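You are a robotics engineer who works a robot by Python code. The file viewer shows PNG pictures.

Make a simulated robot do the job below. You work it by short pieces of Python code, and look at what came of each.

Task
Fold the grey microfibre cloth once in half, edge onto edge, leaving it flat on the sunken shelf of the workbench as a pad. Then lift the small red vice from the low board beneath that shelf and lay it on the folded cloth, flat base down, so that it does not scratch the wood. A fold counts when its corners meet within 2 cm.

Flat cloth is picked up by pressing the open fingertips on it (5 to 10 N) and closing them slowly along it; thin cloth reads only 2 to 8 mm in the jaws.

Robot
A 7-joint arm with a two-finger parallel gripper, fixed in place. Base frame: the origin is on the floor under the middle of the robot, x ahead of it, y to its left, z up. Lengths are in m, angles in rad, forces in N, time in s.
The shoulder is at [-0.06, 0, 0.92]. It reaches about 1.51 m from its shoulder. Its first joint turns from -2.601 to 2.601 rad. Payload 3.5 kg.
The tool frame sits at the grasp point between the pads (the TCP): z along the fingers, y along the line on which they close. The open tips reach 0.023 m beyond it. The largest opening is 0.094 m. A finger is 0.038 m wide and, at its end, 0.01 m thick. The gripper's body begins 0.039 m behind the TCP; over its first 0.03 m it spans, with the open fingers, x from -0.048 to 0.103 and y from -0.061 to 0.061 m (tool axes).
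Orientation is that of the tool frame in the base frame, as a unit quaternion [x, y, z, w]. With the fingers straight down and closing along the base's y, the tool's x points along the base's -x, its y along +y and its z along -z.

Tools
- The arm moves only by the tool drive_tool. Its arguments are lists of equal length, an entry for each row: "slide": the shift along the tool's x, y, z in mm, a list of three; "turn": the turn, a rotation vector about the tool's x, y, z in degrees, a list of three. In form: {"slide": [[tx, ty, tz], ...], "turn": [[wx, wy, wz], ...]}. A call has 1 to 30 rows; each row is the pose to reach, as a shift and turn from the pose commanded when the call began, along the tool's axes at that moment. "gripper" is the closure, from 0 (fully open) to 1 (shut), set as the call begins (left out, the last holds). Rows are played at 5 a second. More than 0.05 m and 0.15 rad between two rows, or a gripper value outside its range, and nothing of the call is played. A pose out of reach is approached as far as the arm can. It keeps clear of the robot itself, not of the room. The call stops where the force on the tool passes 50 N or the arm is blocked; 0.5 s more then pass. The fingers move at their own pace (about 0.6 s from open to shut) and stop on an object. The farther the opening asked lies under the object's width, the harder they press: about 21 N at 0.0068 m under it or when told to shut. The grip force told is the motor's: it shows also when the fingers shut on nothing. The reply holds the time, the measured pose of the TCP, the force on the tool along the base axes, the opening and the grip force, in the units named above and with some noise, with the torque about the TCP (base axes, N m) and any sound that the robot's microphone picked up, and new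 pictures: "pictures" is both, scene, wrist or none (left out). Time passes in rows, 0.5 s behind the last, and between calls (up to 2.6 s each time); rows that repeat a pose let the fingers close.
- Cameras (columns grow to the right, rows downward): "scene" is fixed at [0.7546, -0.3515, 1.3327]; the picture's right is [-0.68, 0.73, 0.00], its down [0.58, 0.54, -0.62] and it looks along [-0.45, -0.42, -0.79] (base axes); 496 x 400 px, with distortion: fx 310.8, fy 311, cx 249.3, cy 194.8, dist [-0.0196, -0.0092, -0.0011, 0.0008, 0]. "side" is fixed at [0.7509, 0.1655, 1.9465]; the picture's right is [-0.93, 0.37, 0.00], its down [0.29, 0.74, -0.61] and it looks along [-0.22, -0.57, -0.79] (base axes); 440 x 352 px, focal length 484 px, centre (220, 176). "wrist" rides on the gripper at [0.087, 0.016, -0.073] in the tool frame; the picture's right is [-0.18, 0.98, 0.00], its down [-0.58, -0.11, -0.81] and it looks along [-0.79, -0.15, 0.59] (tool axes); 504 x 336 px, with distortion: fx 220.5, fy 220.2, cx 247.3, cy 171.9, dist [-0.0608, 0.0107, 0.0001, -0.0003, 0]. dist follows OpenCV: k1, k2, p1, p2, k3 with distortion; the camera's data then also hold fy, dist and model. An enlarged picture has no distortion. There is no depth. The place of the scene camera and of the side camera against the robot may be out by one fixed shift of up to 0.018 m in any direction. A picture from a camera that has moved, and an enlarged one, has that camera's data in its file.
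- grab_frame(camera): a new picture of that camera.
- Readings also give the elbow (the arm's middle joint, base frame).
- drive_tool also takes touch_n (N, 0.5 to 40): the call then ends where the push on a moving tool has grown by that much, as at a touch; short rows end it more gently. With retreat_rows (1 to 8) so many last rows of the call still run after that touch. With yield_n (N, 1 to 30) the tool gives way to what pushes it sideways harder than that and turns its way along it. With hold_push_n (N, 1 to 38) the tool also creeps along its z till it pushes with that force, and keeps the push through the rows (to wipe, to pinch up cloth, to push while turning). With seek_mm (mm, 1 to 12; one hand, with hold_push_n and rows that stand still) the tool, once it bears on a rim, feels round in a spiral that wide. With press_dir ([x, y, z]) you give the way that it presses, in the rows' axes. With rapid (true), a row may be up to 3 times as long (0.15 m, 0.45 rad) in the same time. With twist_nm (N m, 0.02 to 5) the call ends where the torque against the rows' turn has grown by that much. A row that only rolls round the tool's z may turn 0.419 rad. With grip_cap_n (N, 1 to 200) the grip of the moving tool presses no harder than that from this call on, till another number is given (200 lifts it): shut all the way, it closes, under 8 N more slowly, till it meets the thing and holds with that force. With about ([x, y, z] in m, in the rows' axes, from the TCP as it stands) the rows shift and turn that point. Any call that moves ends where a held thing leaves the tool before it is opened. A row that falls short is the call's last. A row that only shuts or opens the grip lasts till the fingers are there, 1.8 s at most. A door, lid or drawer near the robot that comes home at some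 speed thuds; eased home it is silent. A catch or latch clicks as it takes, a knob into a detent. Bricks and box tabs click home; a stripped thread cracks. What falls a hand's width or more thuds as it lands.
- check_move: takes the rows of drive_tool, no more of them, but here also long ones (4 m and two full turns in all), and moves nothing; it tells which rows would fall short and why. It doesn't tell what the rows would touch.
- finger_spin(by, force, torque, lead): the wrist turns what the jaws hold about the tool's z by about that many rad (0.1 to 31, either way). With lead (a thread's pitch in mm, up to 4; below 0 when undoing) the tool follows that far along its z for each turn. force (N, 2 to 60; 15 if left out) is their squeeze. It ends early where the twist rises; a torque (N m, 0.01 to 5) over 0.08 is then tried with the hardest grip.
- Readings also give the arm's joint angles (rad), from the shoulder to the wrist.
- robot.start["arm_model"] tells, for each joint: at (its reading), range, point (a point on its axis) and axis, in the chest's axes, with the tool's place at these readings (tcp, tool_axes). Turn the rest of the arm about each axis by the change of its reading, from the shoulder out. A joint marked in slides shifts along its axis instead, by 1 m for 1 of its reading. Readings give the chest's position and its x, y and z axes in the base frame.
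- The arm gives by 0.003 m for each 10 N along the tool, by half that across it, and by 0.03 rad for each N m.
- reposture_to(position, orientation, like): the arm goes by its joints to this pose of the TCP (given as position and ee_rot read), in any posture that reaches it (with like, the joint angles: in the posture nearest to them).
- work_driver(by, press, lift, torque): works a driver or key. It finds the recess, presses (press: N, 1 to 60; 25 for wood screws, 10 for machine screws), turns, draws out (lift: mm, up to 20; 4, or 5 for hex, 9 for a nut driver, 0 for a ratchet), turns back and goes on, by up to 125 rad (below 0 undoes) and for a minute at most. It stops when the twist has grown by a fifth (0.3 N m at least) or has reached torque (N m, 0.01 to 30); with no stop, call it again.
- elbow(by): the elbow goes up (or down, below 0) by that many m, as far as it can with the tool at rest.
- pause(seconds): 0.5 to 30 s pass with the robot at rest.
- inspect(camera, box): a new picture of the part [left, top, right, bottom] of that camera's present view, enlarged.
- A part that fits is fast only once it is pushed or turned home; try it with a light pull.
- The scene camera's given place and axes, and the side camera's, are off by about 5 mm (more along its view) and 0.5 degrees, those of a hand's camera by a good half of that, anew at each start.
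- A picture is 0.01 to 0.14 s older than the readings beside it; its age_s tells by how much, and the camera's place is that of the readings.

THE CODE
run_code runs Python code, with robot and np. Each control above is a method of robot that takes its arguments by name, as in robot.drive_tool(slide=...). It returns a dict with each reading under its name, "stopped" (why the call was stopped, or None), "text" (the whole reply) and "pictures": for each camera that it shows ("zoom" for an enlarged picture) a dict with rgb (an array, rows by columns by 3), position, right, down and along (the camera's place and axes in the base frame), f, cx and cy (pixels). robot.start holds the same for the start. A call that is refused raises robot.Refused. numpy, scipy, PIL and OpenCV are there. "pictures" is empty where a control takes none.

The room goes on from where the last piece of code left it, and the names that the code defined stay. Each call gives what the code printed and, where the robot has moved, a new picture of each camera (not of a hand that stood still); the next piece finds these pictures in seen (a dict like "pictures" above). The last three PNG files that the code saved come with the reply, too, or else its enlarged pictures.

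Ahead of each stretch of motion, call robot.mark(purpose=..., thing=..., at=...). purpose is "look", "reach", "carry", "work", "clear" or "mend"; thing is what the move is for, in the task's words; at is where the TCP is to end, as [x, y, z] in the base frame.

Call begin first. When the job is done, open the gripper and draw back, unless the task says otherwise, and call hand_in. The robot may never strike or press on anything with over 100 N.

Request:
begin()

```text
The code runs in /workdir/runs/start0.
t: 0.0
position: [0.6777, -0.4116, 0.8236]
ee_rot: [0.0, 1.0, 0.0, 0.0]
contact_force: [-0.4, 0.4, -0.7]
torque: [0.02, 0.03, 0.03]
gripper_width: 0.0942
gripper_force: 0.0
joint angles: [0.508, 1.66, 0.148, 0.159, 0.0, -1.66, -0.508]
elbow: [0.5907, -0.3625, 0.9859]
chest position: [-0.0606, -0.0011, 0.9188]
chest axes: [[1.0, -0.0004, 0.0003], [0.0004, 1.0, 0.0005], [-0.0003, -0.0005, 1.0]]
at 0 s; pictures: scene, wrist, side
```

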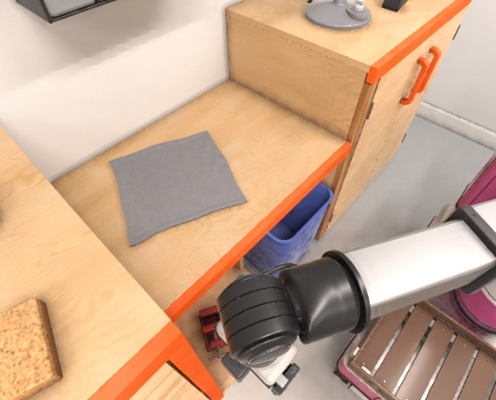

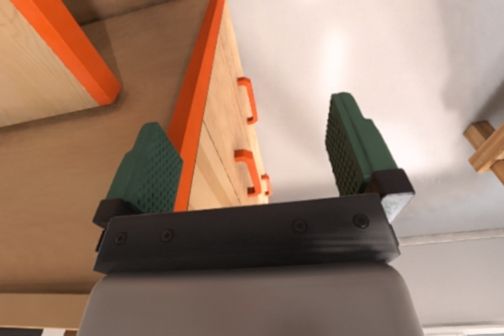

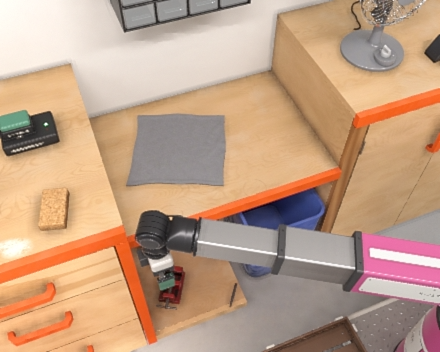

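```python
s=robot.start
for k,v in s.items():
    if k!='pictures': print(k, v)
for c,p in s['pictures'].items():
    print(c,{k:(v if k!='rgb' else v.shape) for k,v in p.items()})
from PIL import Image
for c,p in s['pictures'].items():
    Image.fromarray(p['rgb']).resize((p['rgb'].shape[1]*3,p['rgb'].shape[0]*3),Image.LANCZOS).save(c+'0.png')
```

```text
stopped None
text t: 0.0
position: [0.6777, -0.4116, 0.8236]
ee_rot: [0.0, 1.0, 0.0, 0.0]
contact_force: [-0.4, 0.4, -0.7]
torque: [0.02, 0.03, 0.03]
gripper_width: 0.0942
gripper_force: 0.0
joint angles: [0.508, 1.66, 0.148, 0.159, 0.0, -1.66, -0.508]
elbow: [0.5907, -0.3625, 0.9859]
chest position: [-0.0606, -0.0011, 0.9188]
chest axes: [[1.0, -0.0004, 0.0003], [0.0004, 1.0, 0.0005], [-0.0003, -0.0005, 1.0]]
t 0.0
position [0.6777, -0.4116, 0.8236]
ee_rot [0.0, 1.0, 0.0, 0.0]
contact_force [-0.4, 0.4, -0.7]
torque [0.02, 0.03, 0.03]
gripper_width 0.0942
gripper_force 0.0
joint angles [0.508, 1.66, 0.148, 0.159, 0.0, -1.66, -0.508]
elbow [0.5907, -0.3625, 0.9859]
chest position [-0.0606, -0.0011, 0.9188]
chest axes [[1.0, -0.0004, 0.0003], [0.0004, 1.0, 0.0005], [-0.0003, -0.0005, 1.0]]
arm_model {'at': [0.50772, 1.65998, 0.14818, 0.15952, -0.00017, -1.65998, -0.50737], 'range': [[-2.56563, 2.56563], [0.66323, 2.40855], [0.0, 0.40143], [0.0, 0.40143], [-2.86234, 2.86234], [-2.00713, 2.00713], [-3.00197, 3.00197]], 'point': [[0.0002, 0.0004, -0.1291], [0.0002, 0.0005, 0.0009], [0.4948, -0.2747, 0.0516], [0.6511, -0.3616, 0.0676], [0.6511, -0.3616, 0.0676], [0.7381, -0.41, 0.0765], [0.7381, -0.4101, 0.0115]], 'axis': [[-0.0003, -0.0005, -1.0], [-0.4862, -0.8739, 0.0006], [0.8704, -0.4842, 0.0891], [0.8704, -0.4842, 0.0891], [0.8704, -0.4842, 0.0891], [-0.4862, -0.8739, 0.0007], [-0.0002, -0.0006, -1.0]], 'slides': [False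, False, True, True, False, False, False], 'tcp': [0.7381, -0.4101, -0.0955], 'tool_axes': [[-1.0, 0.0004, 0.0002], [0.0004, 1.0, -0.0006], [-0.0002, -0.0006, -1.0]]}
scene {'position': array([ 0.7546, -0.3515,  1.3327]), 'right': array([-0.6821,  0.7312,  0.    ]), 'down': array([ 0.5754,  0.5367, -0.6172]), 'along': array([-0.4513, -0.421 , -0.7868]), 'f': 310.8, 'cx': 249.3, 'cy': 194.8, 'fy': 311.0, 'dist': array([-0.0196, -0.0092, -0.0011,  0.0008,  0.    ]), 'model': 'radial', 'age_s': 0.081, 'rgb': (400, 496, 3)}
wrist {'position': array([ 0.5907, -0.3944,  0.895 ]), 'right': array([0.1839, 0.983 , 0.0021]), 'down': array([ 0.5814, -0.1105,  0.8061]), 'along': array([ 0.7925, -0.1471, -0.5918]), 'f': 220.5, 'cx': 247.3, 'cy': 171.9, 'fy': 220.2, 'dist': array([-0.0608,  0.0107,  0.0001, -0.0003,  0.    ]), 'model': 'radial', 'age_s': 0.024, 'rgb': (336, 504, 3)}
side {'position': array([0.7509, 0.1655, 1.9465]), 'right': array([-0.9309,  0.3652,  0.    ]), 'down': array([ 0.2896,  0.7381, -0.6094]), 'along': array([-0.2226, -0.5673, -0.7928]), 'f': 483.6, 'cx': 220.0, 'cy': 176.0, 'age_s': 0.117, 'rgb': (352, 440, 3)}
at 0 s; pictures: scene0.png, wrist0.png, side0.png
```

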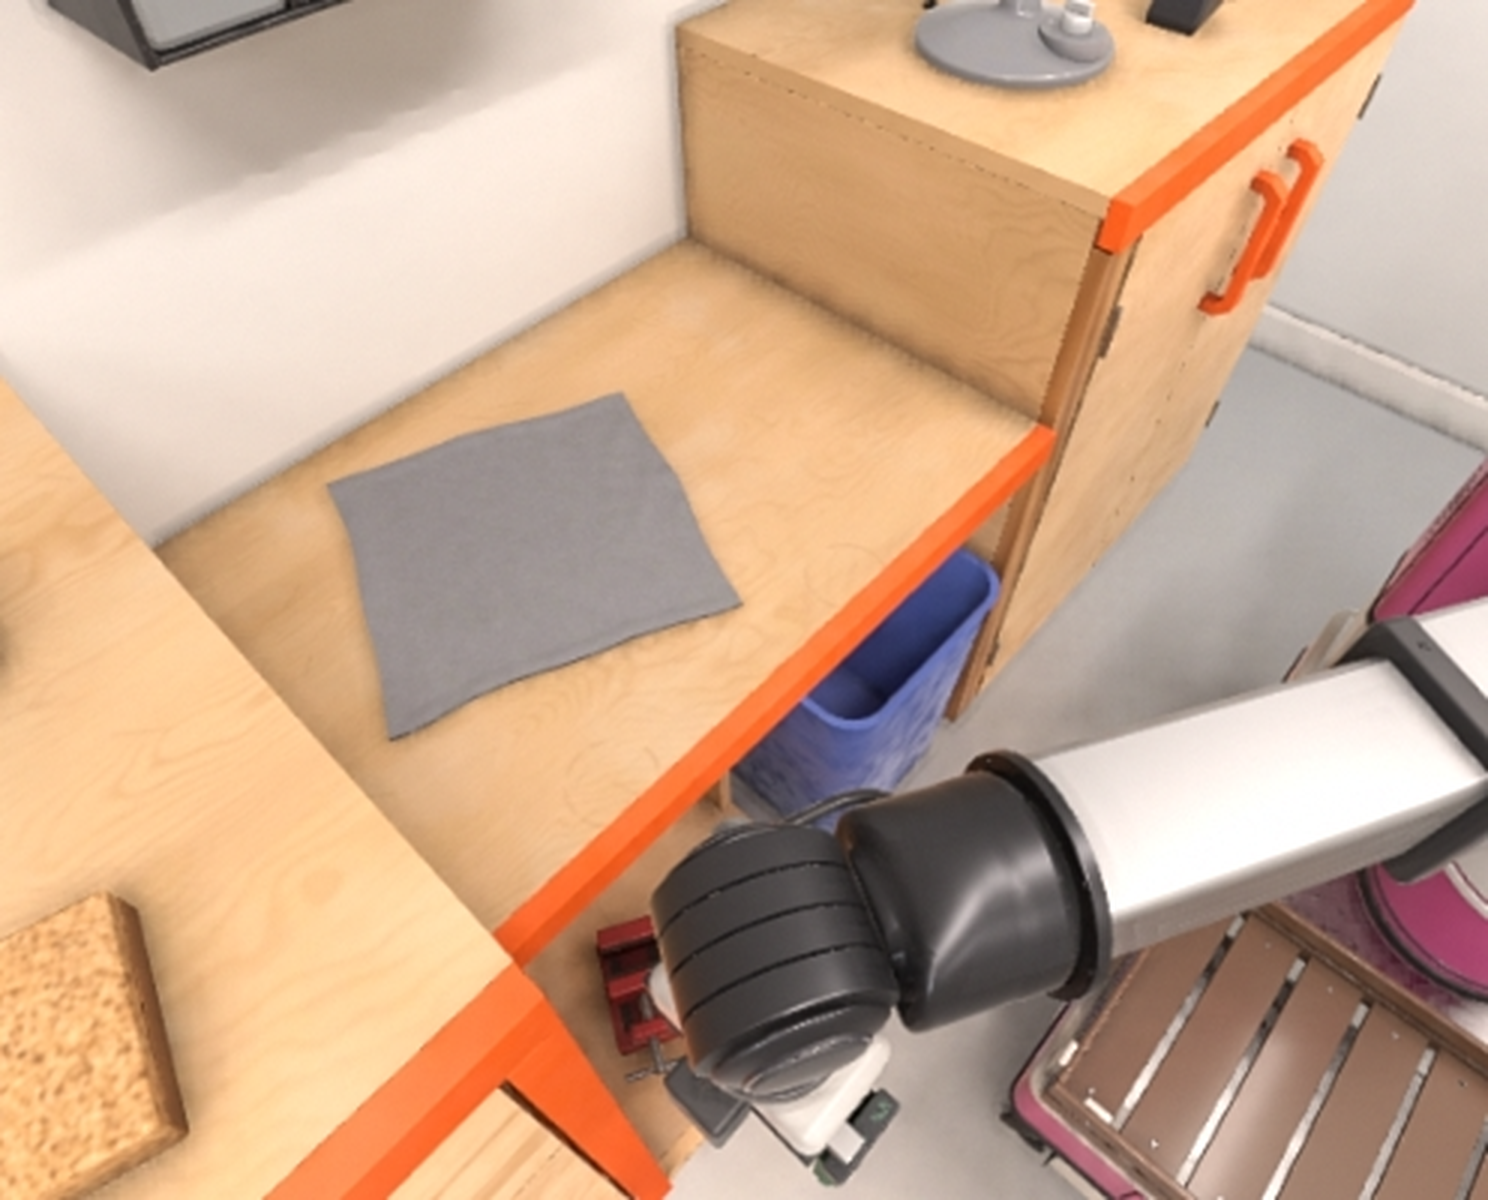

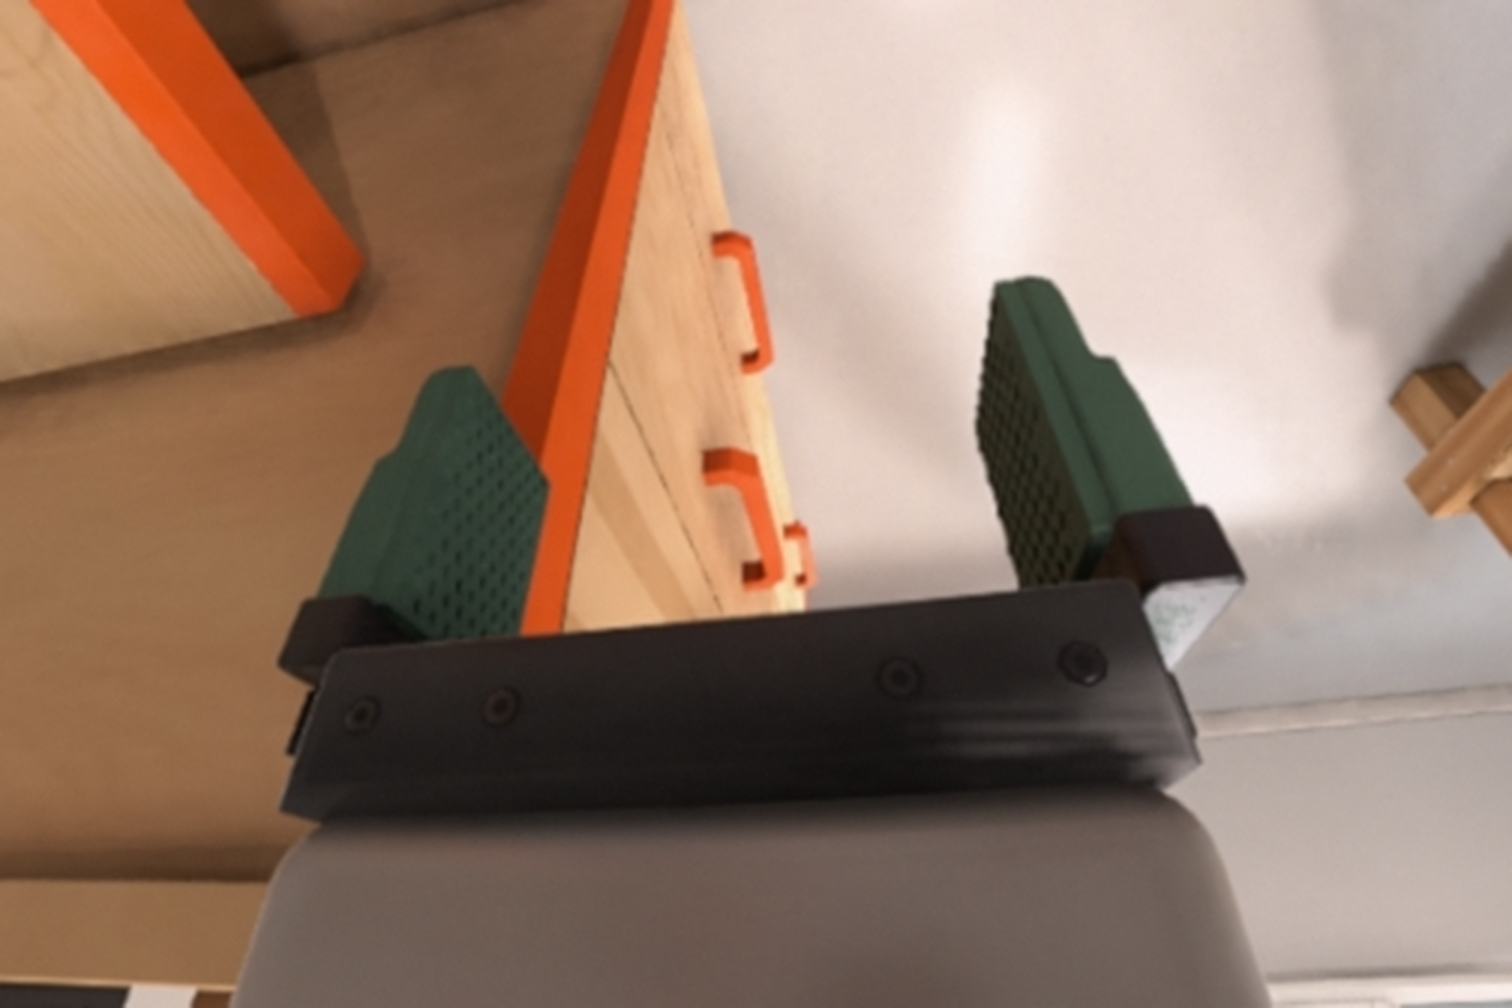

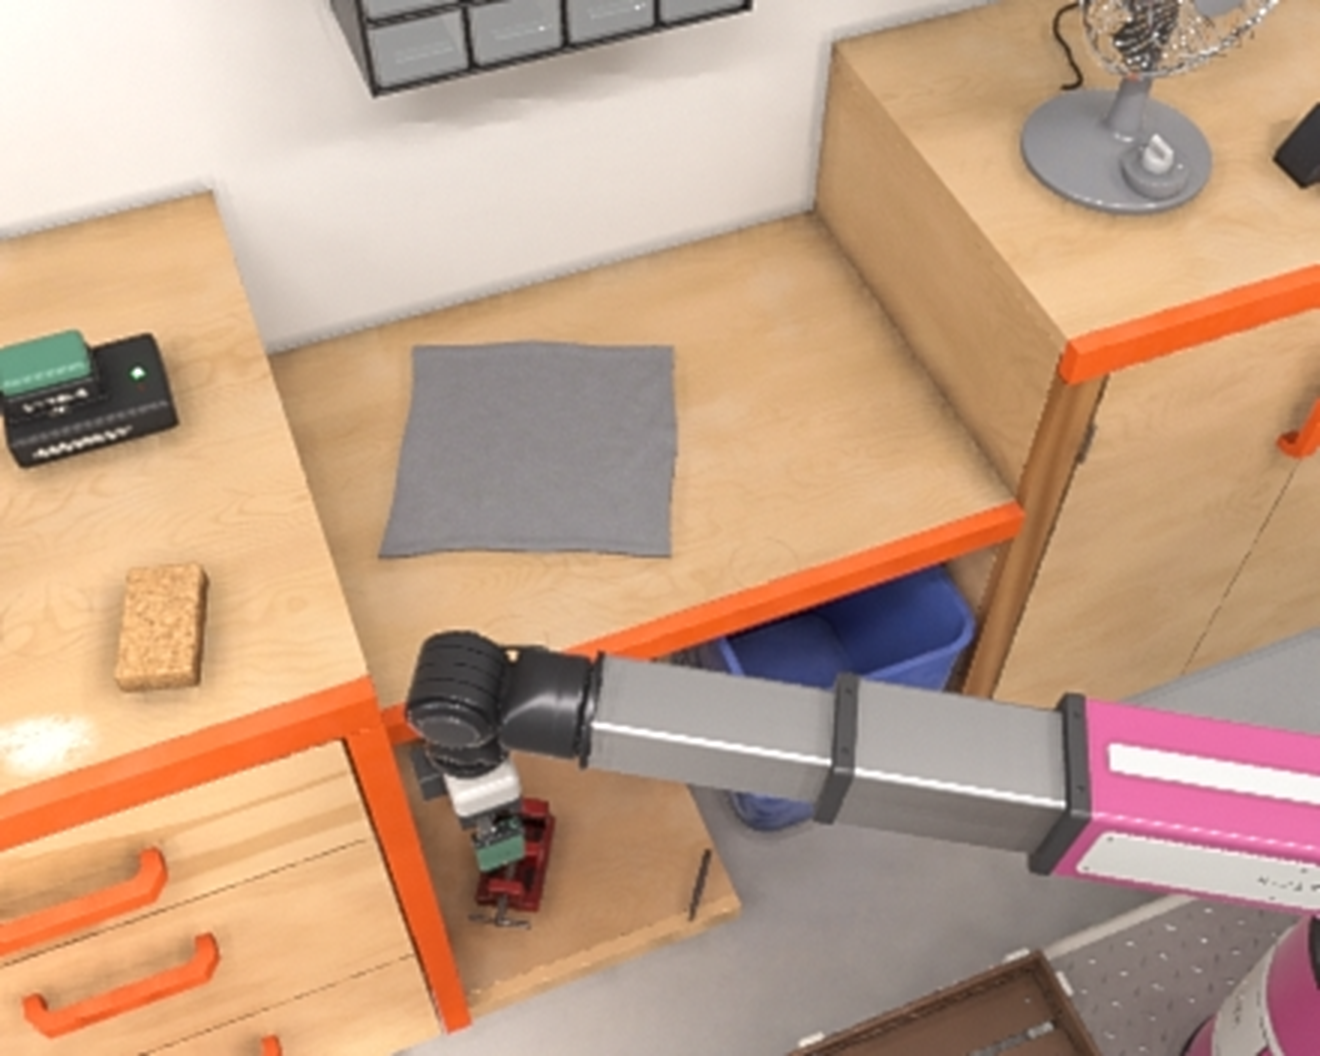

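```python
import cv2
from scipy.spatial.transform import Rotation as R
np.set_printoptions(precision=4,suppress=True)
def ray(p,u,v):
    if p.get('dist') is not None:
        K=np.array([[p['f'],0,p['cx']],[0,p.get('fy',p['f']),p['cy']],[0,0,1]])
        x,y=cv2.undistortPoints(np.array([[[u,v]]],float),K,np.array(p['dist'],float))[0,0]
    else:
        x=(u-p['cx'])/p['f'];y=(v-p['cy'])/p.get('fy',p['f'])
    d=np.array(p['along'])+x*np.array(p['right'])+y*np.array(p['down'])
    return np.array(p['position']),d/np.linalg.norm(d)
def proj(p,X):
    X=np.atleast_2d(X)-p['position']
    c=np.stack([X@p['right'],X@p['down'],X@p['along']],1)
    K=np.array([[p['f'],0,p['cx']],[0,p.get('fy',p['f']),p['cy']],[0,0,1]])
    d=np.array(p['dist'],float) if p.get('dist') is not None else np.zeros(5)
    return cv2.projectPoints(c,np.zeros(3),np.zeros(3),K,d)[0][:,0]
def tri(*rays):
    A=np.zeros((3,3));b=np.zeros(3)
    for o,d in rays:
        M=np.eye(3)-np.outer(d,d);A+=M;b+=M@o
    X=np.linalg.solve(A,b)
    return X,[float(np.linalg.norm(np.cross(X-o,d))) for o,d in rays]
def onz(p,u,v,z):
    o,d=ray(p,u,v);return o+d*(z-o[2])/d[2]
S0=s['pictures']['scene'];D0=s['pictures']['side'];W0=s['pictures']['wrist']
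f3=lambda a:((a[0]+.5)/3-.5,(a[1]+.5)/3-.5)
pts={'c_backleft':((328,485),(414,346)),'c_backright':((622,392),(673,346)),'c_frontright':((742,603),(671,556)),'c_frontleft':((390,739),(379,556)),
'shelf_backright':((690,240),(815,212)),'shelf_frontright':((1053,430),(1022,512)),'rtop_back':((678,27),(834,43)),'rtop_front':((1130,207),(1072,346)),'ltop_front':((533,982),(373,682)),
}
for k,(a,b) in pts.items():
    print(k,tri(ray(S0,*f3(a)),ray(D0,*f3(b))))
z=robot.inspect(camera='side',box=[130,235,270,345]);print(z.keys());print({k:v for k,v in z['pictures']['zoom'].items() if k!='rgb'},z['pictures']['zoom']['rgb'].shape)
z2=robot.inspect(camera='scene',box=[160,280,300,400])
```

```text
c_backleft (array([ 0.5645, -1.1329,  0.6491]), [0.009157655740497681, 0.009157655740497744])
c_backright (array([ 0.2817, -0.9835,  0.6844]), [0.007305268135985771, 0.0073052681359855815])
c_frontright (array([ 0.4059, -0.6859,  0.6982]), [0.0036407791523379715, 0.0036407791523379433])
c_frontleft (array([ 0.7017, -0.6991,  0.8319]), [0.001342562532660568, 0.0013425625326606242])
shelf_backright (array([ 0.0035, -1.1652,  0.6624]), [0.008607085942018314, 0.008607085942018426])
shelf_frontright (array([ 0.0136, -0.6148,  0.6773]), [0.0030314370222112464, 0.003031437022211443])
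rtop_back (array([-0.0046, -1.1758,  0.9133]), [0.008104149810520945, 0.008104149810520742])
rtop_front (array([ 0.0101, -0.6186,  0.9259]), [0.007859496796116848, 0.007859496796116795])
ltop_front (array([ 0.7406, -0.4771,  0.9669]), [0.001992885780281625, 0.0019928857802814655])
dict_keys(['stopped', 'text', '3.14 times; it has an f, cx and cy of its own', 'pictures'])
{'position': array([0.7509, 0.1655, 1.9465]), 'right': array([-0.9309,  0.3652,  0.    ]), 'down': array([ 0.2896,  0.7381, -0.6094]), 'along': array([-0.2226, -0.5673, -0.7928]), 'f': 1519.7, 'cx': 282.9, 'cy': -182.3, 'age_s': 0.117} (352, 440, 3)
at 0 s; pictures: 002_zoom.png, 003_zoom.png
```

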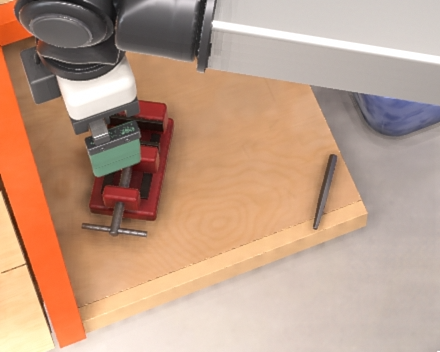

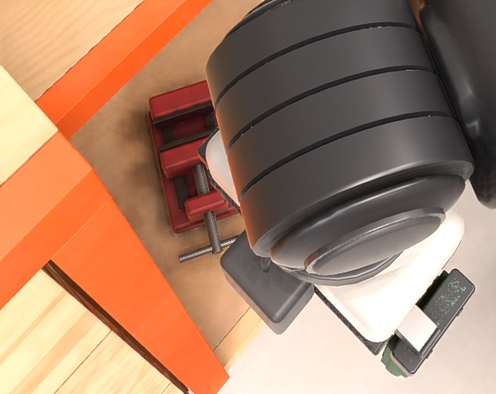

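```python
def zoom(cam,box,name,scale=2):
    z=robot.inspect(camera=cam,box=box)['pictures']['zoom']
    im=Image.fromarray(z['rgb']);im=im.resize((im.width*scale,im.height*scale),Image.LANCZOS);im.save(name)
    z=dict(z);z['rgb']=np.array(im);z['f']=z['f']*scale;z['cx']=(z['cx']+.5)*scale-.5;z['cy']=(z['cy']+.5)*scale-.5
    if 'fy' in z: z['fy']*=scale
    return z
Zs=zoom('scene',[90,115,265,256],'a.png')
Zd=zoom('side',[110,95,245,203],'b.png')
Zw=zoom('wrist',[0,0,300,200],'c.png')
for z in (Zs,Zd,Zw): print({k:v for k,v in z.items() if k!='rgb'},z['rgb'].shape)
```

```text
{'position': array([ 0.7546, -0.3515,  1.3327]), 'right': array([-0.6821,  0.7312,  0.    ]), 'down': array([ 0.5754,  0.5367, -0.6172]), 'along': array([-0.4513, -0.421 , -0.7868]), 'f': 1724.8, 'cx': 898.9, 'cy': 445.7, 'age_s': 0.081} (788, 992, 3)
{'position': array([0.7509, 0.1655, 1.9465]), 'right': array([-0.9309,  0.3652,  0.    ]), 'down': array([ 0.2896,  0.7381, -0.6094]), 'along': array([-0.2226, -0.5673, -0.7928]), 'f': 3152.0, 'cx': 717.5, 'cy': 528.5, 'age_s': 0.117} (704, 880, 3)
{'position': array([ 0.5907, -0.3944,  0.895 ]), 'right': array([0.1839, 0.983 , 0.0021]), 'down': array([ 0.5814, -0.1105,  0.8061]), 'along': array([ 0.7925, -0.1471, -0.5918]), 'f': 672.4, 'cx': 830.9, 'cy': 572.1, 'age_s': 0.024} (664, 1008, 3)
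at 0 s; pictures: a.png, b.png, c.png
```

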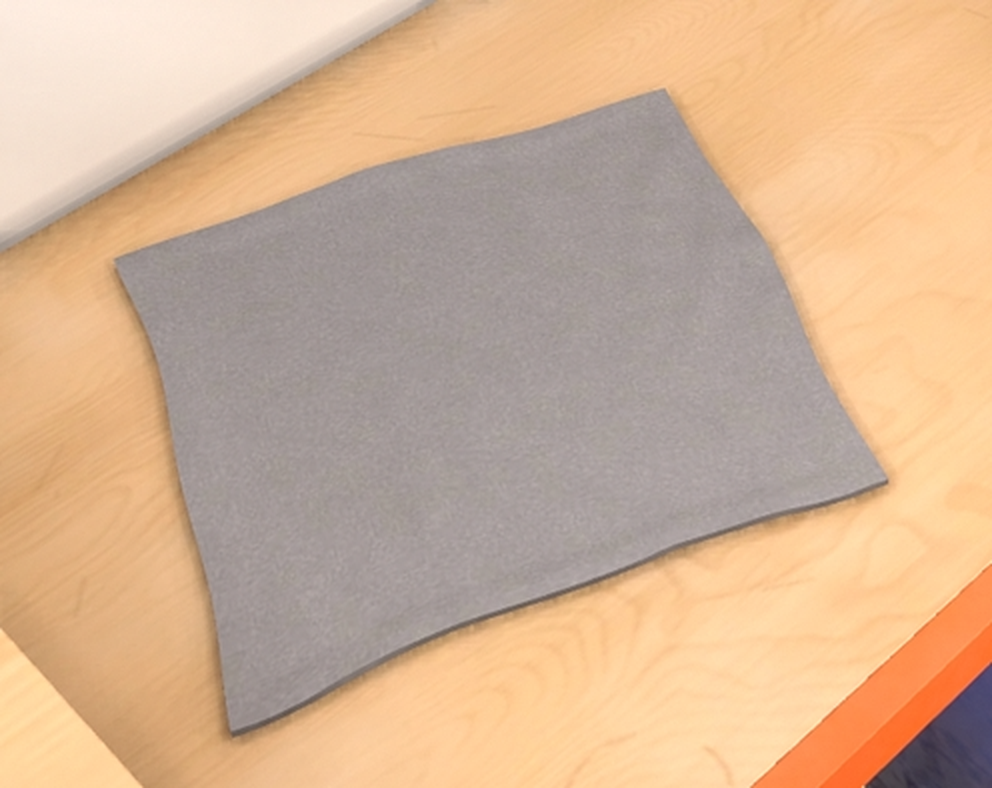

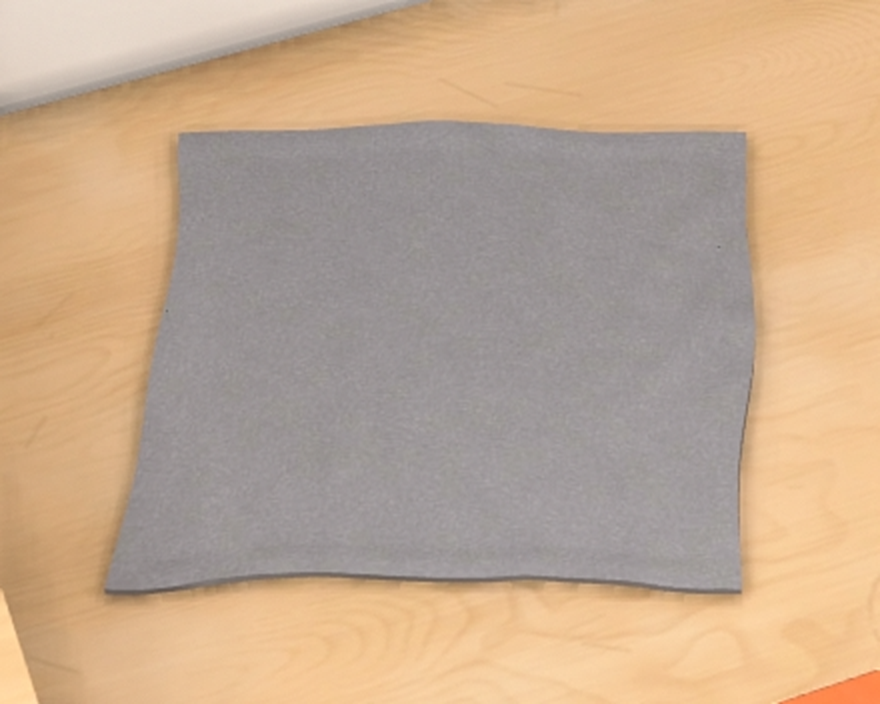

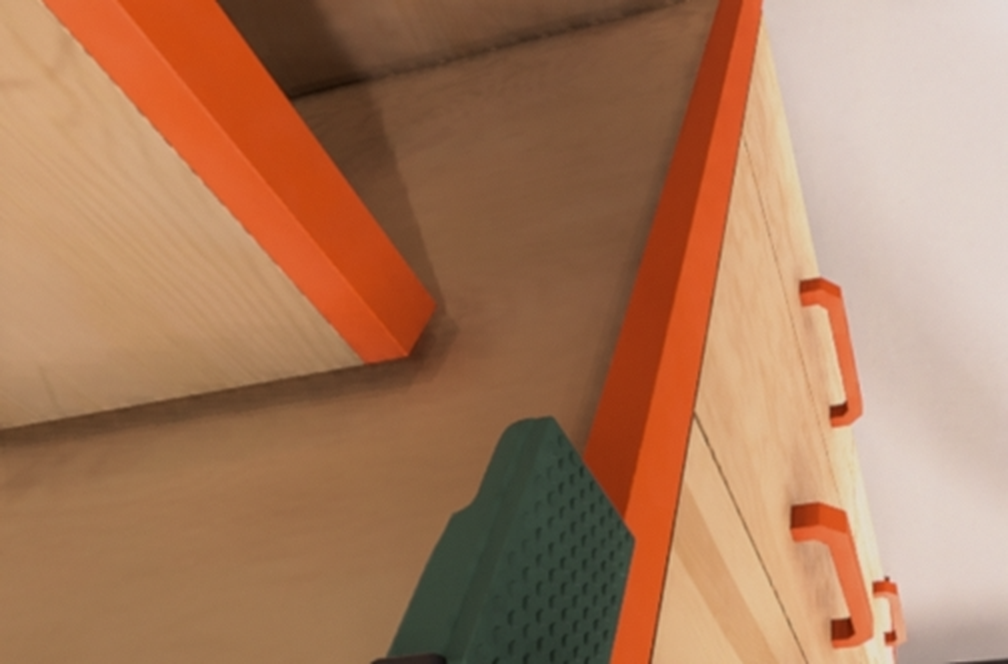

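```python
Zs2=zoom('scene',[200,0,400,160],'a.png')
Zd2=zoom('side',[240,5,440,190],'b.png')
Zs3=zoom('scene',[110,260,285,400],'c.png')
```

```text
at 0 s; pictures: a.png, b.png, c.png
```

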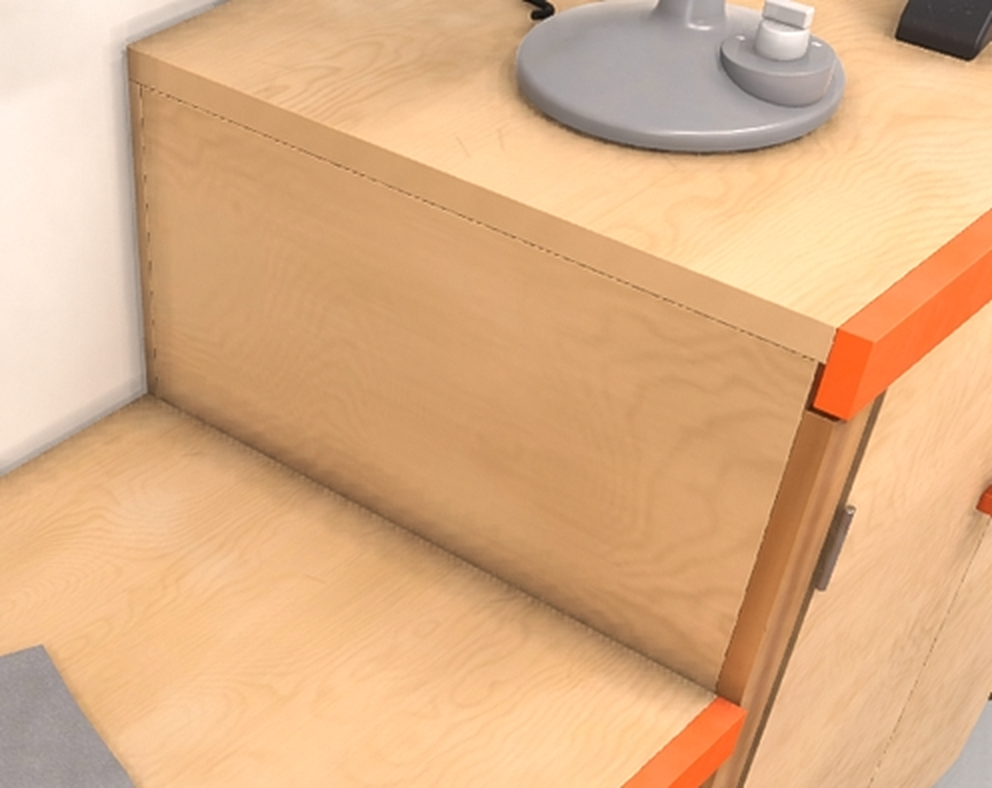

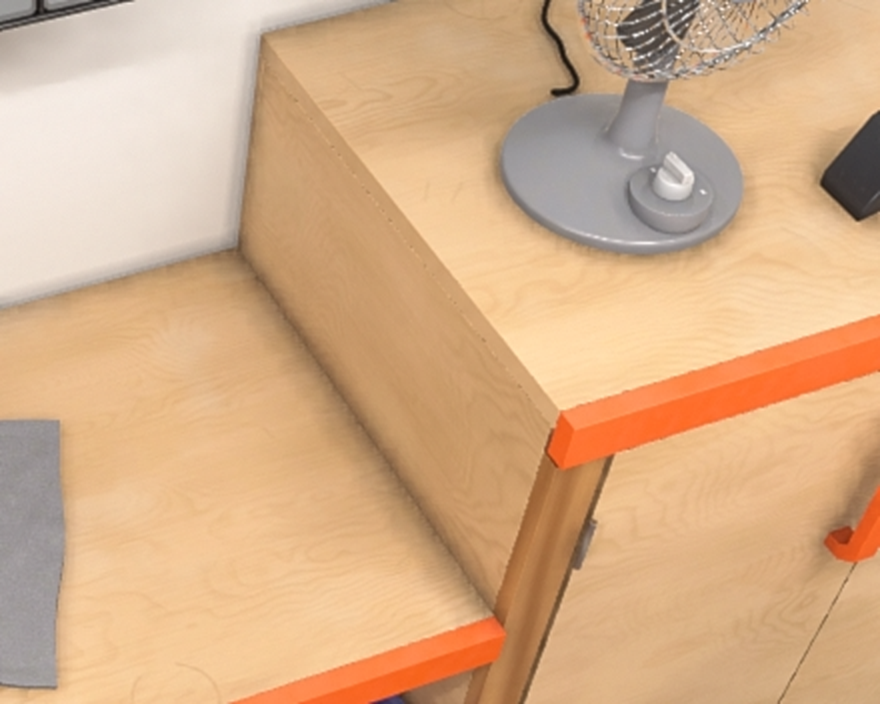

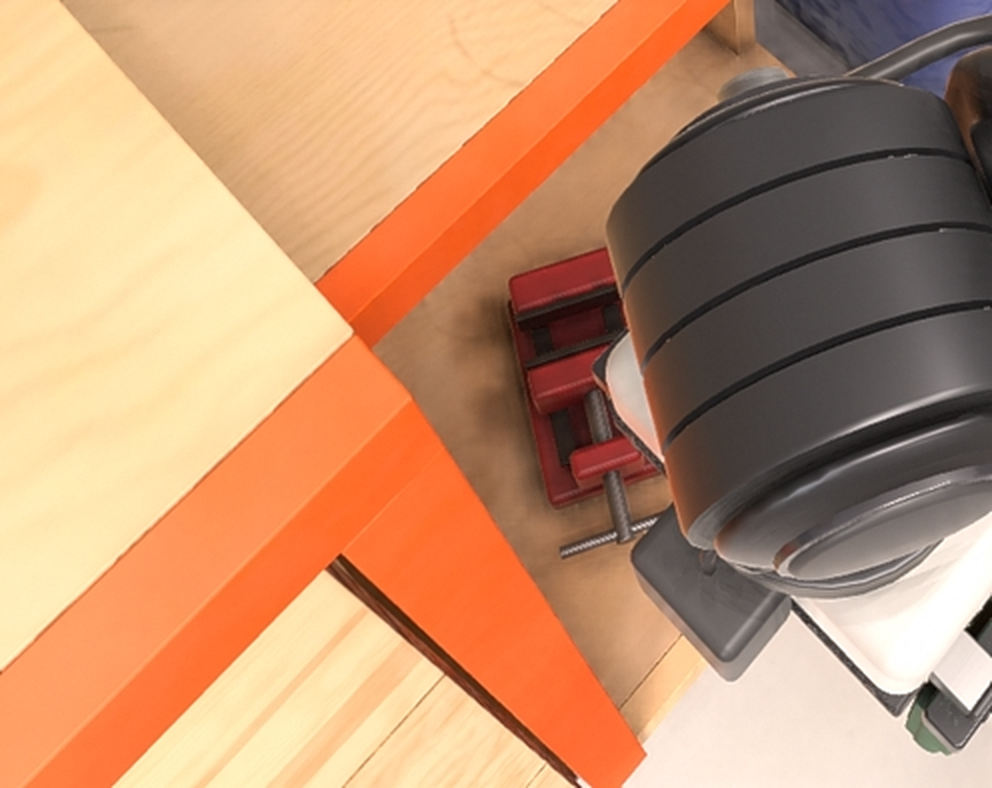

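```python
Zd3=zoom('side',[0,200,190,352],'a.png')
Zd4=zoom('side',[135,255,215,319],'b.png')
Zs4=zoom('scene',[185,295,270,365],'c.png')
```

```text
at 0 s; pictures: a.png, b.png, c.png
```

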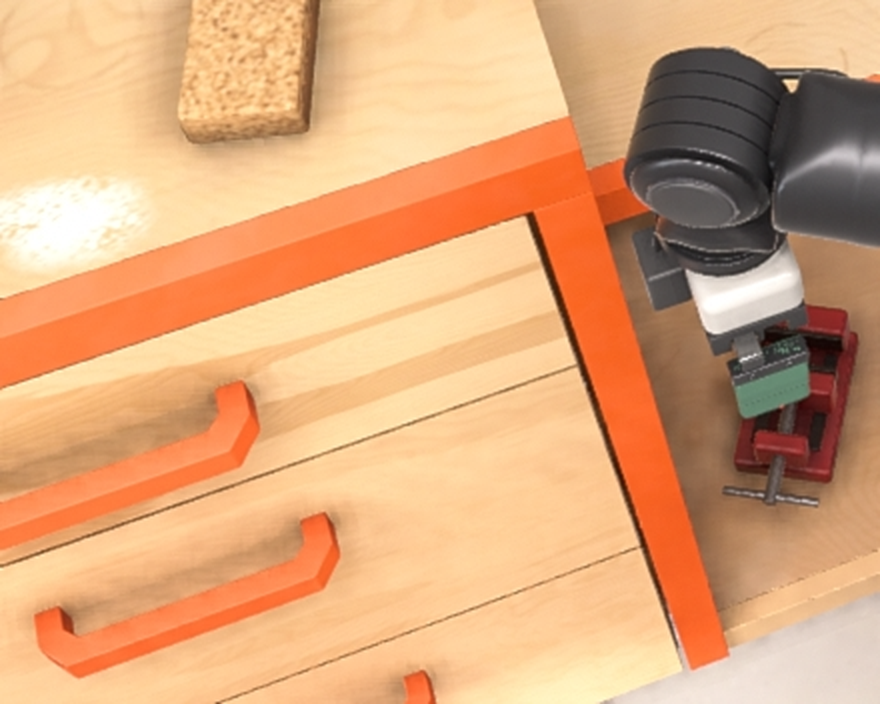

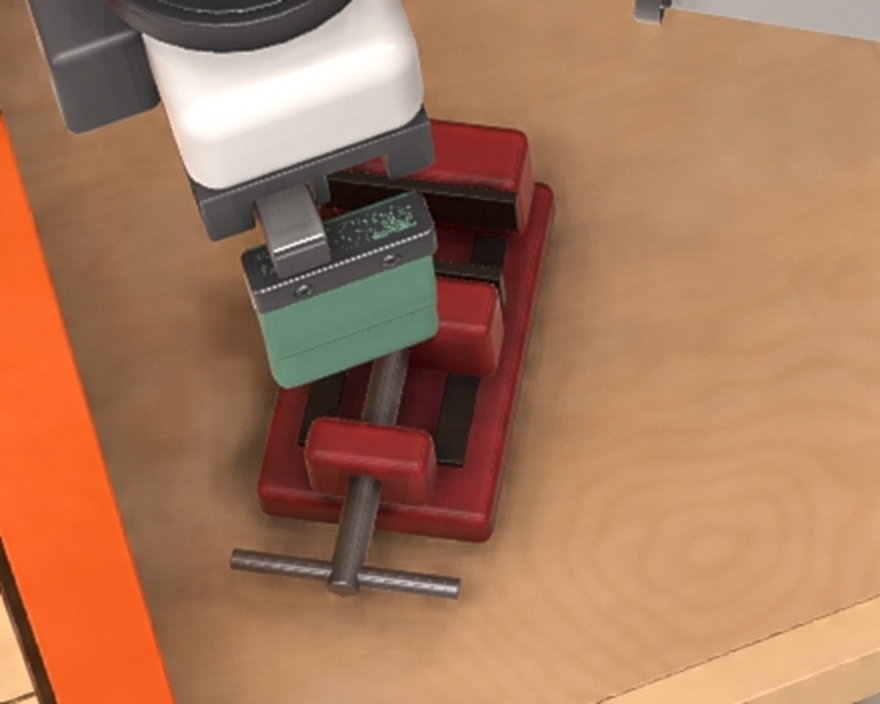

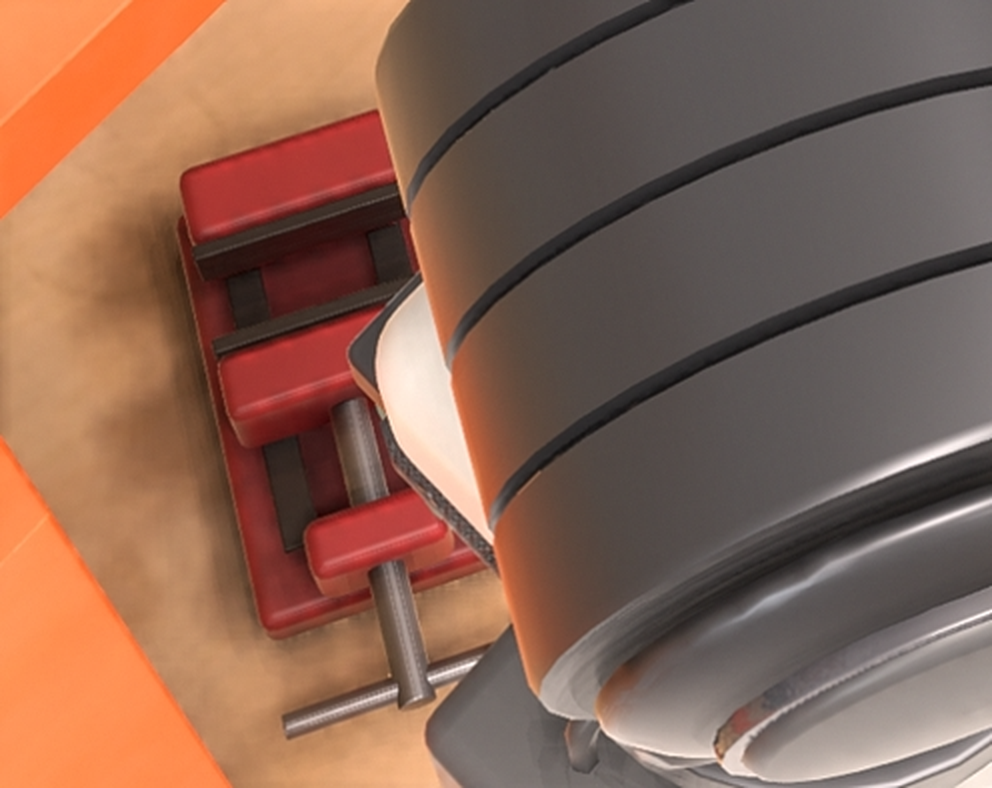

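```python
from scipy.optimize import least_squares
Zd1=z['pictures']['zoom'] if 'pictures' in z else None
names=['yaw','zs','yf','yw','xr','xl','zt','yl','zb','yb','th','ytr']
x0=[0,0.68,-0.615,-1.17,0.01,0.74,0.92,-0.49,0.25,-0.49,0.04,-0.615]
# free points
free={'cBL':[.55,-1.1,.68],'cBR':[.28,-.98,.68],'cFR':[.4,-.7,.68],'cFL':[.68,-.83,.68],'vT':[.63,-.5,.3],'vS':[.6,-.5,.3],'vB':[.63,-.55,.27]}
def corr(p,c):
    q=dict(p);Rm=R.from_rotvec(c[3:6]).as_matrix()
    q['position']=np.array(p['position'])+c[:3]
    for k in('right','down','along'):q[k]=Rm@np.array(p[k])
    return q
def unpack(x):
    P=dict(zip(names,x[:len(names)]));i=len(names)
    cs=x[i:i+6];cd=x[i+6:i+12];cw=x[i+12:i+18];sh=x[i+18:i+21];i+=21
    F={k:x[i+3*j:i+3*j+3] for j,k in enumerate(free)}
    return P,cs,cd,cw,sh,F
def resid(x,show=False):
    P,cs,cd,cw,sh,F=unpack(x)
    C={'s':cs+np.r_[sh,0,0,0],'d':cd+np.r_[sh,0,0,0],'w':cw}
    Rz=R.from_rotvec([0,0,P['yaw']]).as_matrix()
    B=lambda *a:Rz@np.array(a,float)
    r=[]
    def pt(c,p,uv,X,sig=1.0):
        q=corr(p,C[c]);e=(proj(q,X)[0]-uv)/(p['f']/ {'s':311,'d':484,'w':220}[c])/0.4/sig
        r.extend(e)
        if show: print(c,uv,e*.4*sig)
    def ln(c,p,uv,X,dr,sig=1.0):
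        q=corr(p,C[c]);o,d=ray(q,*uv);n=np.cross(X-o,Rz@np.array(dr,float));n/=np.linalg.norm(n)
        e=(n@d)*{'s':311,'d':484,'w':220}[c]/0.4/sig;r.append(e)
        if show: print(c,'ln',uv,round(e*.4*sig,2))
    zs,yf,yw,xr,xl,zt,yl,zb,yb,th,ytr=[P[k] for k in names[1:]]
    for k,a,b in [('cBL',(115,260),(179,133)),('cBR',(665,88),(746,132)),('cFR',(888,479),(741,589)),('cFL',(231,731),(105,589))]:
        pt('s',Zs,a,F[k]);pt('d',Zd,b,F[k]);r.append((F[k][2]-zs-0.003)/0.001)
    pt('s',Zs2,(149,392),B(xr,yw,zs),2);pt('d',Zd2,(239,247),B(xr,yw,zs),2)
    pt('s',Zs2,(127,47),B(xr,yw,zt),2);pt('d',Zd2,(262,36),B(xr,yw,zt),2)
    pt('s',Zs2,(746,710),B(xr,yf,zs));pt('d',Zd2,(506,631),B(xr,yf,zs))
    pt('s',Zs2,(872,341),B(xr,ytr,zt));pt('d',Zd2,(571,424),B(xr,ytr,zt))
    pt('s',Zs3,(412,398),B(xl,yl,zt));pt('d',Zd3,(581,148),B(xl,yl,zt))
    ln('s',Zs3,(62,2),B(xl,yl,zt),(0,1,0));ln('d',D0,f3((213,191)),B(xl,yl,zt),(0,1,0))
    ln('s',Zs3,(20,786),B(xl,yl,zt),(1,0,0),3);ln('d',Zd3,(0,336),B(xl,yl,zt),(1,0,0),2)
    ln('s',Zs3,(646,752),B(xl,yl,zt),(0,0,1));ln('d',Zd3,(729,655),B(xl,yl,zt),(0,0,1))
    ln('s',Zs3,(350,321),B(xl,yf,zs),(1,0,0));ln('s',Zs3,(690,0),B(xl,yf,zs),(1,0,0),2)
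    ln('d',Zd3,(595,197),B(xl,yf,zs),(1,0,0),2)
    pt('w',Zw,(409,357),B(xl,yf,zs));pt('w',Zw,(437,305),B(xl,yf,zs-th))
    ln('w',Zw,(113,0),B(xl,yf,zs),(1,0,0));ln('w',Zw,(0,429),B(xl,yf,zs),(0,1,0));ln('w',Zw,(217,0),B(xl,yf,zs-th),(1,0,0))
    ln('s',Zs3,(373,346),B(xl,yf,zs-th),(1,0,0));ln('s',Zs3,(730,2),B(xl,yf,zs-th),(1,0,0))
    ln('w',Zw,(742,0),B(xl,yl,zt),(0,0,1),2);ln('w',Zw,(634,520),B(xl,yl,zt),(0,0,1),2)
    ln('w',Zw,(295,98),B(xl,yf,zb),(0,1,0));ln('w',Zw,(680,2),B(xl,yf,zb),(0,1,0))
    ln('s',Zs3,(621,711),B(xl,yb,zb),(1,0,0),2);ln('s',Zs3,(683,634),B(xl,yb,zb),(1,0,0),2)
    ln('d',Zd4,(600,702),B(xl,yb,zb),(1,0,0));ln('d',Zd4,(879,597),B(xl,yb,zb),(1,0,0))
    pt('s',Zs4,(287,728),F['vT']);pt('d',Zd4,(233,559),F['vT'])
    pt('s',Zs4,(417,700),F['vS']);pt('d',Zd4,(343,588),F['vS'])
    pt('s',Zs4,(270,637),F['vB'],2);pt('d',Zd4,(261,512),F['vB'],2);r.append((F['vB'][2]-zb-0.002)/0.002)
    r.extend(cs[:3]/.004);r.extend(cs[3:]/.006);r.extend(cd[:3]/.004);r.extend(cd[3:]/.006);r.extend(cw[:3]/.0025);r.extend(cw[3:]/.004);r.extend(sh/.008)
    return np.array(r)
X0=np.r_[x0,np.zeros(21),np.concatenate(list(free.values()))]
sol=least_squares(resid,X0,loss='soft_l1',f_scale=2)
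P,cs,cd,cw,sh,F=unpack(sol.x)
sd=np.sqrt(np.diag(np.linalg.inv(sol.jac.T@sol.jac)))
print({k:(round(v,4),round(e,4)) for (k,v),e in zip(P.items(),sd)});print(cs,cd,cw,sh);print(F)
_=resid(sol.x,True)
```

```text
{'yaw': (np.float64(0.0031), np.float64(0.0035)), 'zs': (np.float64(0.6391), np.float64(0.0049)), 'yf': (np.float64(-0.6151), np.float64(0.0048)), 'yw': (np.float64(-1.1765), np.float64(0.0079)), 'xr': (np.float64(-0.0169), np.float64(0.0056)), 'xl': (np.float64(0.7358), np.float64(0.0042)), 'zt': (np.float64(0.901), np.float64(0.0042)), 'yl': (np.float64(-0.4883), np.float64(0.0041)), 'zb': (np.float64(0.1544), np.float64(0.0129)), 'yb': (np.float64(-0.504), np.float64(0.0063)), 'th': (np.float64(0.0404), np.float64(0.0011)), 'ytr': (np.float64(-0.6173), np.float64(0.0047))}
[ 0.0003 -0.0021  0.0009 -0.0023 -0.0031  0.0008] [-0.0004  0.0041 -0.0023  0.0023  0.002  -0.0039] [ 0.0001 -0.0006  0.0005  0.0046  0.002   0.0008] [-0.0006  0.0069 -0.0057]
{'cBL': array([ 0.5627, -1.1231,  0.6421]), 'cBR': array([ 0.2594, -1.006 ,  0.6422]), 'cFR': array([ 0.3831, -0.705 ,  0.6422]), 'cFL': array([ 0.6856, -0.824 ,  0.6421]), 'vT': array([ 0.7032, -0.5864,  0.1793]), 'vS': array([ 0.6711, -0.5642,  0.1753]), 'vB': array([ 0.6885, -0.6121,  0.1562])}
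s (115, 260) [-0.0014 -0.2363]
d (179, 133) [-0.0847  0.2489]
s (665, 88) [-0.0045  0.0319]
d (746, 132) [ 0.0149 -0.0272]
s (888, 479) [-0.091   0.0872]
d (741, 589) [ 0.1367 -0.0371]
s (231, 731) [ 0.0097 -0.0581]
d (105, 589) [-0.0428  0.0679]
s (149, 392) [0.1966 0.3637]
d (239, 247) [-0.5638  0.3277]
s (127, 47) [ 0.4379 -0.38  ]
d (262, 36) [-0.4099 -0.4882]
s (746, 710) [0.1578 0.4207]
d (506, 631) [0.1294 0.3728]
s (872, 341) [-0.2818 -0.0934]
d (571, 424) [0.4045 0.197 ]
s (412, 398) [0.1849 0.1054]
d (581, 148) [-0.1135 -0.1724]
s ln (62, 2) -0.1
d ln (70.66666666666667, 63.333333333333336) -0.24
s ln (20, 786) 0.49
d ln (0, 336) 0.37
s ln (646, 752) -0.12
d ln (729, 655) -0.32
s ln (350, 321) -0.36
s ln (690, 0) -0.69
d ln (595, 197) -0.05
w (409, 357) [-0.4744  0.0616]
w (437, 305) [0.46   0.2055]
w ln (113, 0) 0.31
w ln (0, 429) -0.46
w ln (217, 0) 0.09
s ln (373, 346) -0.1
s ln (730, 2) -0.27
w ln (742, 0) 1.22
w ln (634, 520) -1.32
w ln (295, 98) 0.25
w ln (680, 2) 0.51
s ln (621, 711) 0.82
s ln (683, 634) 1.14
d ln (600, 702) -0.17
d ln (879, 597) -0.31
s (287, 728) [-0.0023  0.0024]
d (233, 559) [ 0.0038 -0.0016]
s (417, 700) [ 0.0177 -0.0208]
d (343, 588) [-0.03    0.0148]
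s (270, 637) [0.3958 0.3327]
d (261, 512) [-0.2365 -0.6046]
at 0 s; pictures: none, as the robot has not moved
```

```python
import time
from scipy.interpolate import CubicSpline, PchipInterpolator
from scipy.spatial.transform import Slerp
CS=cs+np.r_[sh,0,0,0];CD=cd+np.r_[sh,0,0,0];CW=cw.copy()
def fix(p,cam): return corr(p,{'scene':CS,'side':CD}[cam])
cmd={'p':np.array(s['position'],float),'R':R.from_quat([0,1,0,0])}
def rows(poses):
    Ri=cmd['R'].inv()
    return [list(map(float,Ri.apply(np.array(p)-cmd['p'])*1000)) for p,_ in poses],[list(map(float,np.degrees((Ri*r).as_rotvec()))) for _,r in poses]
last=None
def go(poses,**kw):
    global last
    sl,tu=rows(poses)
    r=robot.drive_tool(slide=sl,turn=tu,**kw);last=r
    if r['stopped'] is None and 'hold_push_n' not in kw and np.linalg.norm(np.array(r['position'])-poses[-1][0])<0.004:
        cmd['p']=np.array(poses[-1][0],float);cmd['R']=poses[-1][1]
    else:
        cmd['p']=np.array(r['position'],float)
        cmd['R']=poses[-1][1] if (R.from_quat(r['ee_rot'])*poses[-1][1].inv()).magnitude()<0.02 else R.from_quat(r['ee_rot'])
    print(r['text']);return r
def chk(poses):
    sl,tu=rows(poses);print(robot.check_move(slide=sl,turn=tu)['text'])
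def path(wps,step=0.04,rstep=0.12,n=None,ease=True):
    P_=np.array([cmd['p']]+[w[0] for w in wps],float);Rs=R.concatenate([cmd['R']]+[w[1] for w in wps])
    d=np.maximum(np.linalg.norm(np.diff(P_,axis=0),axis=1)/step,(Rs[:-1].inv()*Rs[1:]).magnitude()/rstep)
    t=np.r_[0,np.cumsum(np.maximum(d,1e-3))]
    sp=PchipInterpolator(t,P_) if len(t)>2 else (lambda x:P_[0]+np.outer(x/t[-1],P_[1]-P_[0]))
    sl=Slerp(t,Rs)
    if n is None:n=int(np.ceil(t[-1]))+(2 if ease else 0)
    w=np.ones(n)
    if ease and n>=5: w[0]=w[-1]=.35;w[1]=w[-2]=.75
    tt=np.clip(np.cumsum(w)/w.sum()*t[-1],0,t[-1])
    return [(p,sl(x)) for p,x in zip(sp(tt),tt)]
def ori(xdir,roll=0,pitch=0):
    x=np.array([xdir[0],xdir[1],0.]);x/=np.linalg.norm(x);z_=np.array([0,0,-1.]);y=np.cross(z_,x)
    return R.from_matrix(np.stack([x,y,z_],1))*R.from_euler('x',roll,degrees=True)*R.from_euler('y',pitch,degrees=True)
BL,BR,FR,FL=[F[k].copy() for k in('cBL','cBR','cFR','cFL')]
U=(BL+FL-BR-FR);U[2]=0;U/=np.linalg.norm(U);V=np.array([-U[1],U[0],0]);Z=np.array([0,0,1.])
C0=(BL+BR+FR+FL)/4
print(U,V,C0,[np.linalg.norm(a-b) for a,b in((BL,BR),(BR,FR),(FR,FL),(FL,BL))])
R0=ori(V);print(R0.as_matrix(),ori(V,45).as_matrix(),ori(V,-45).as_matrix())
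for roll,p in((0,C0+U*.14+Z*.02),(45,C0-U*.16+Z*.03),(-45,C0-U*.16+Z*.03)):
    chk([(np.array([.56,-.75,.8]),R0),(p,ori(V,roll))])
# rectified top view
def top(p,cen=None,half=.27,res=.0006,zz=.642):
    cen=C0 if cen is None else cen
    n=int(2*half/res);a=(np.arange(n)-n/2+.5)*res
    G=cen[None,None,:]-a[None,:,None]*U+a[:,None,None]*V;G[...,2]=zz
    m=proj(p,G.reshape(-1,3)).reshape(n,n,2).astype(np.float32)
    im=cv2.remap(p['rgb'],m[...,0],m[...,1],cv2.INTER_CUBIC)
    return im
Image.fromarray(top(fix(Zs,'scene'))).save('a.png')
```

```text
[ 0.9318 -0.3631  0.    ] [0.3631 0.9318 0.    ] [ 0.4727 -0.9145  0.6421] [np.float64(0.3251083349613775), np.float64(0.32540712851936665), np.float64(0.32512020900957256), np.float64(0.3234082907620461)]
[[ 0.3631  0.9318  0.    ]
 [ 0.9318 -0.3631  0.    ]
 [ 0.      0.     -1.    ]] [[ 0.3631  0.6589 -0.6589]
 [ 0.9318 -0.2567  0.2567]
 [ 0.     -0.7071 -0.7071]] [[ 0.3631  0.6589  0.6589]
 [ 0.9318 -0.2567 -0.2567]
 [ 0.      0.7071 -0.7071]]
every row is in reach
would fall short: row 2 (row 2: joint 6 at its end (1 is at the shoulder); short by 0.009 m and 0.052 rad; no clear posture reaches the last pose from here; it does with the tool turned by [-0.087, -0.244, 0.0] rad about the base axes)
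every row is in reach
at 0 s; pictures: scene, wrist, side, a.png
```

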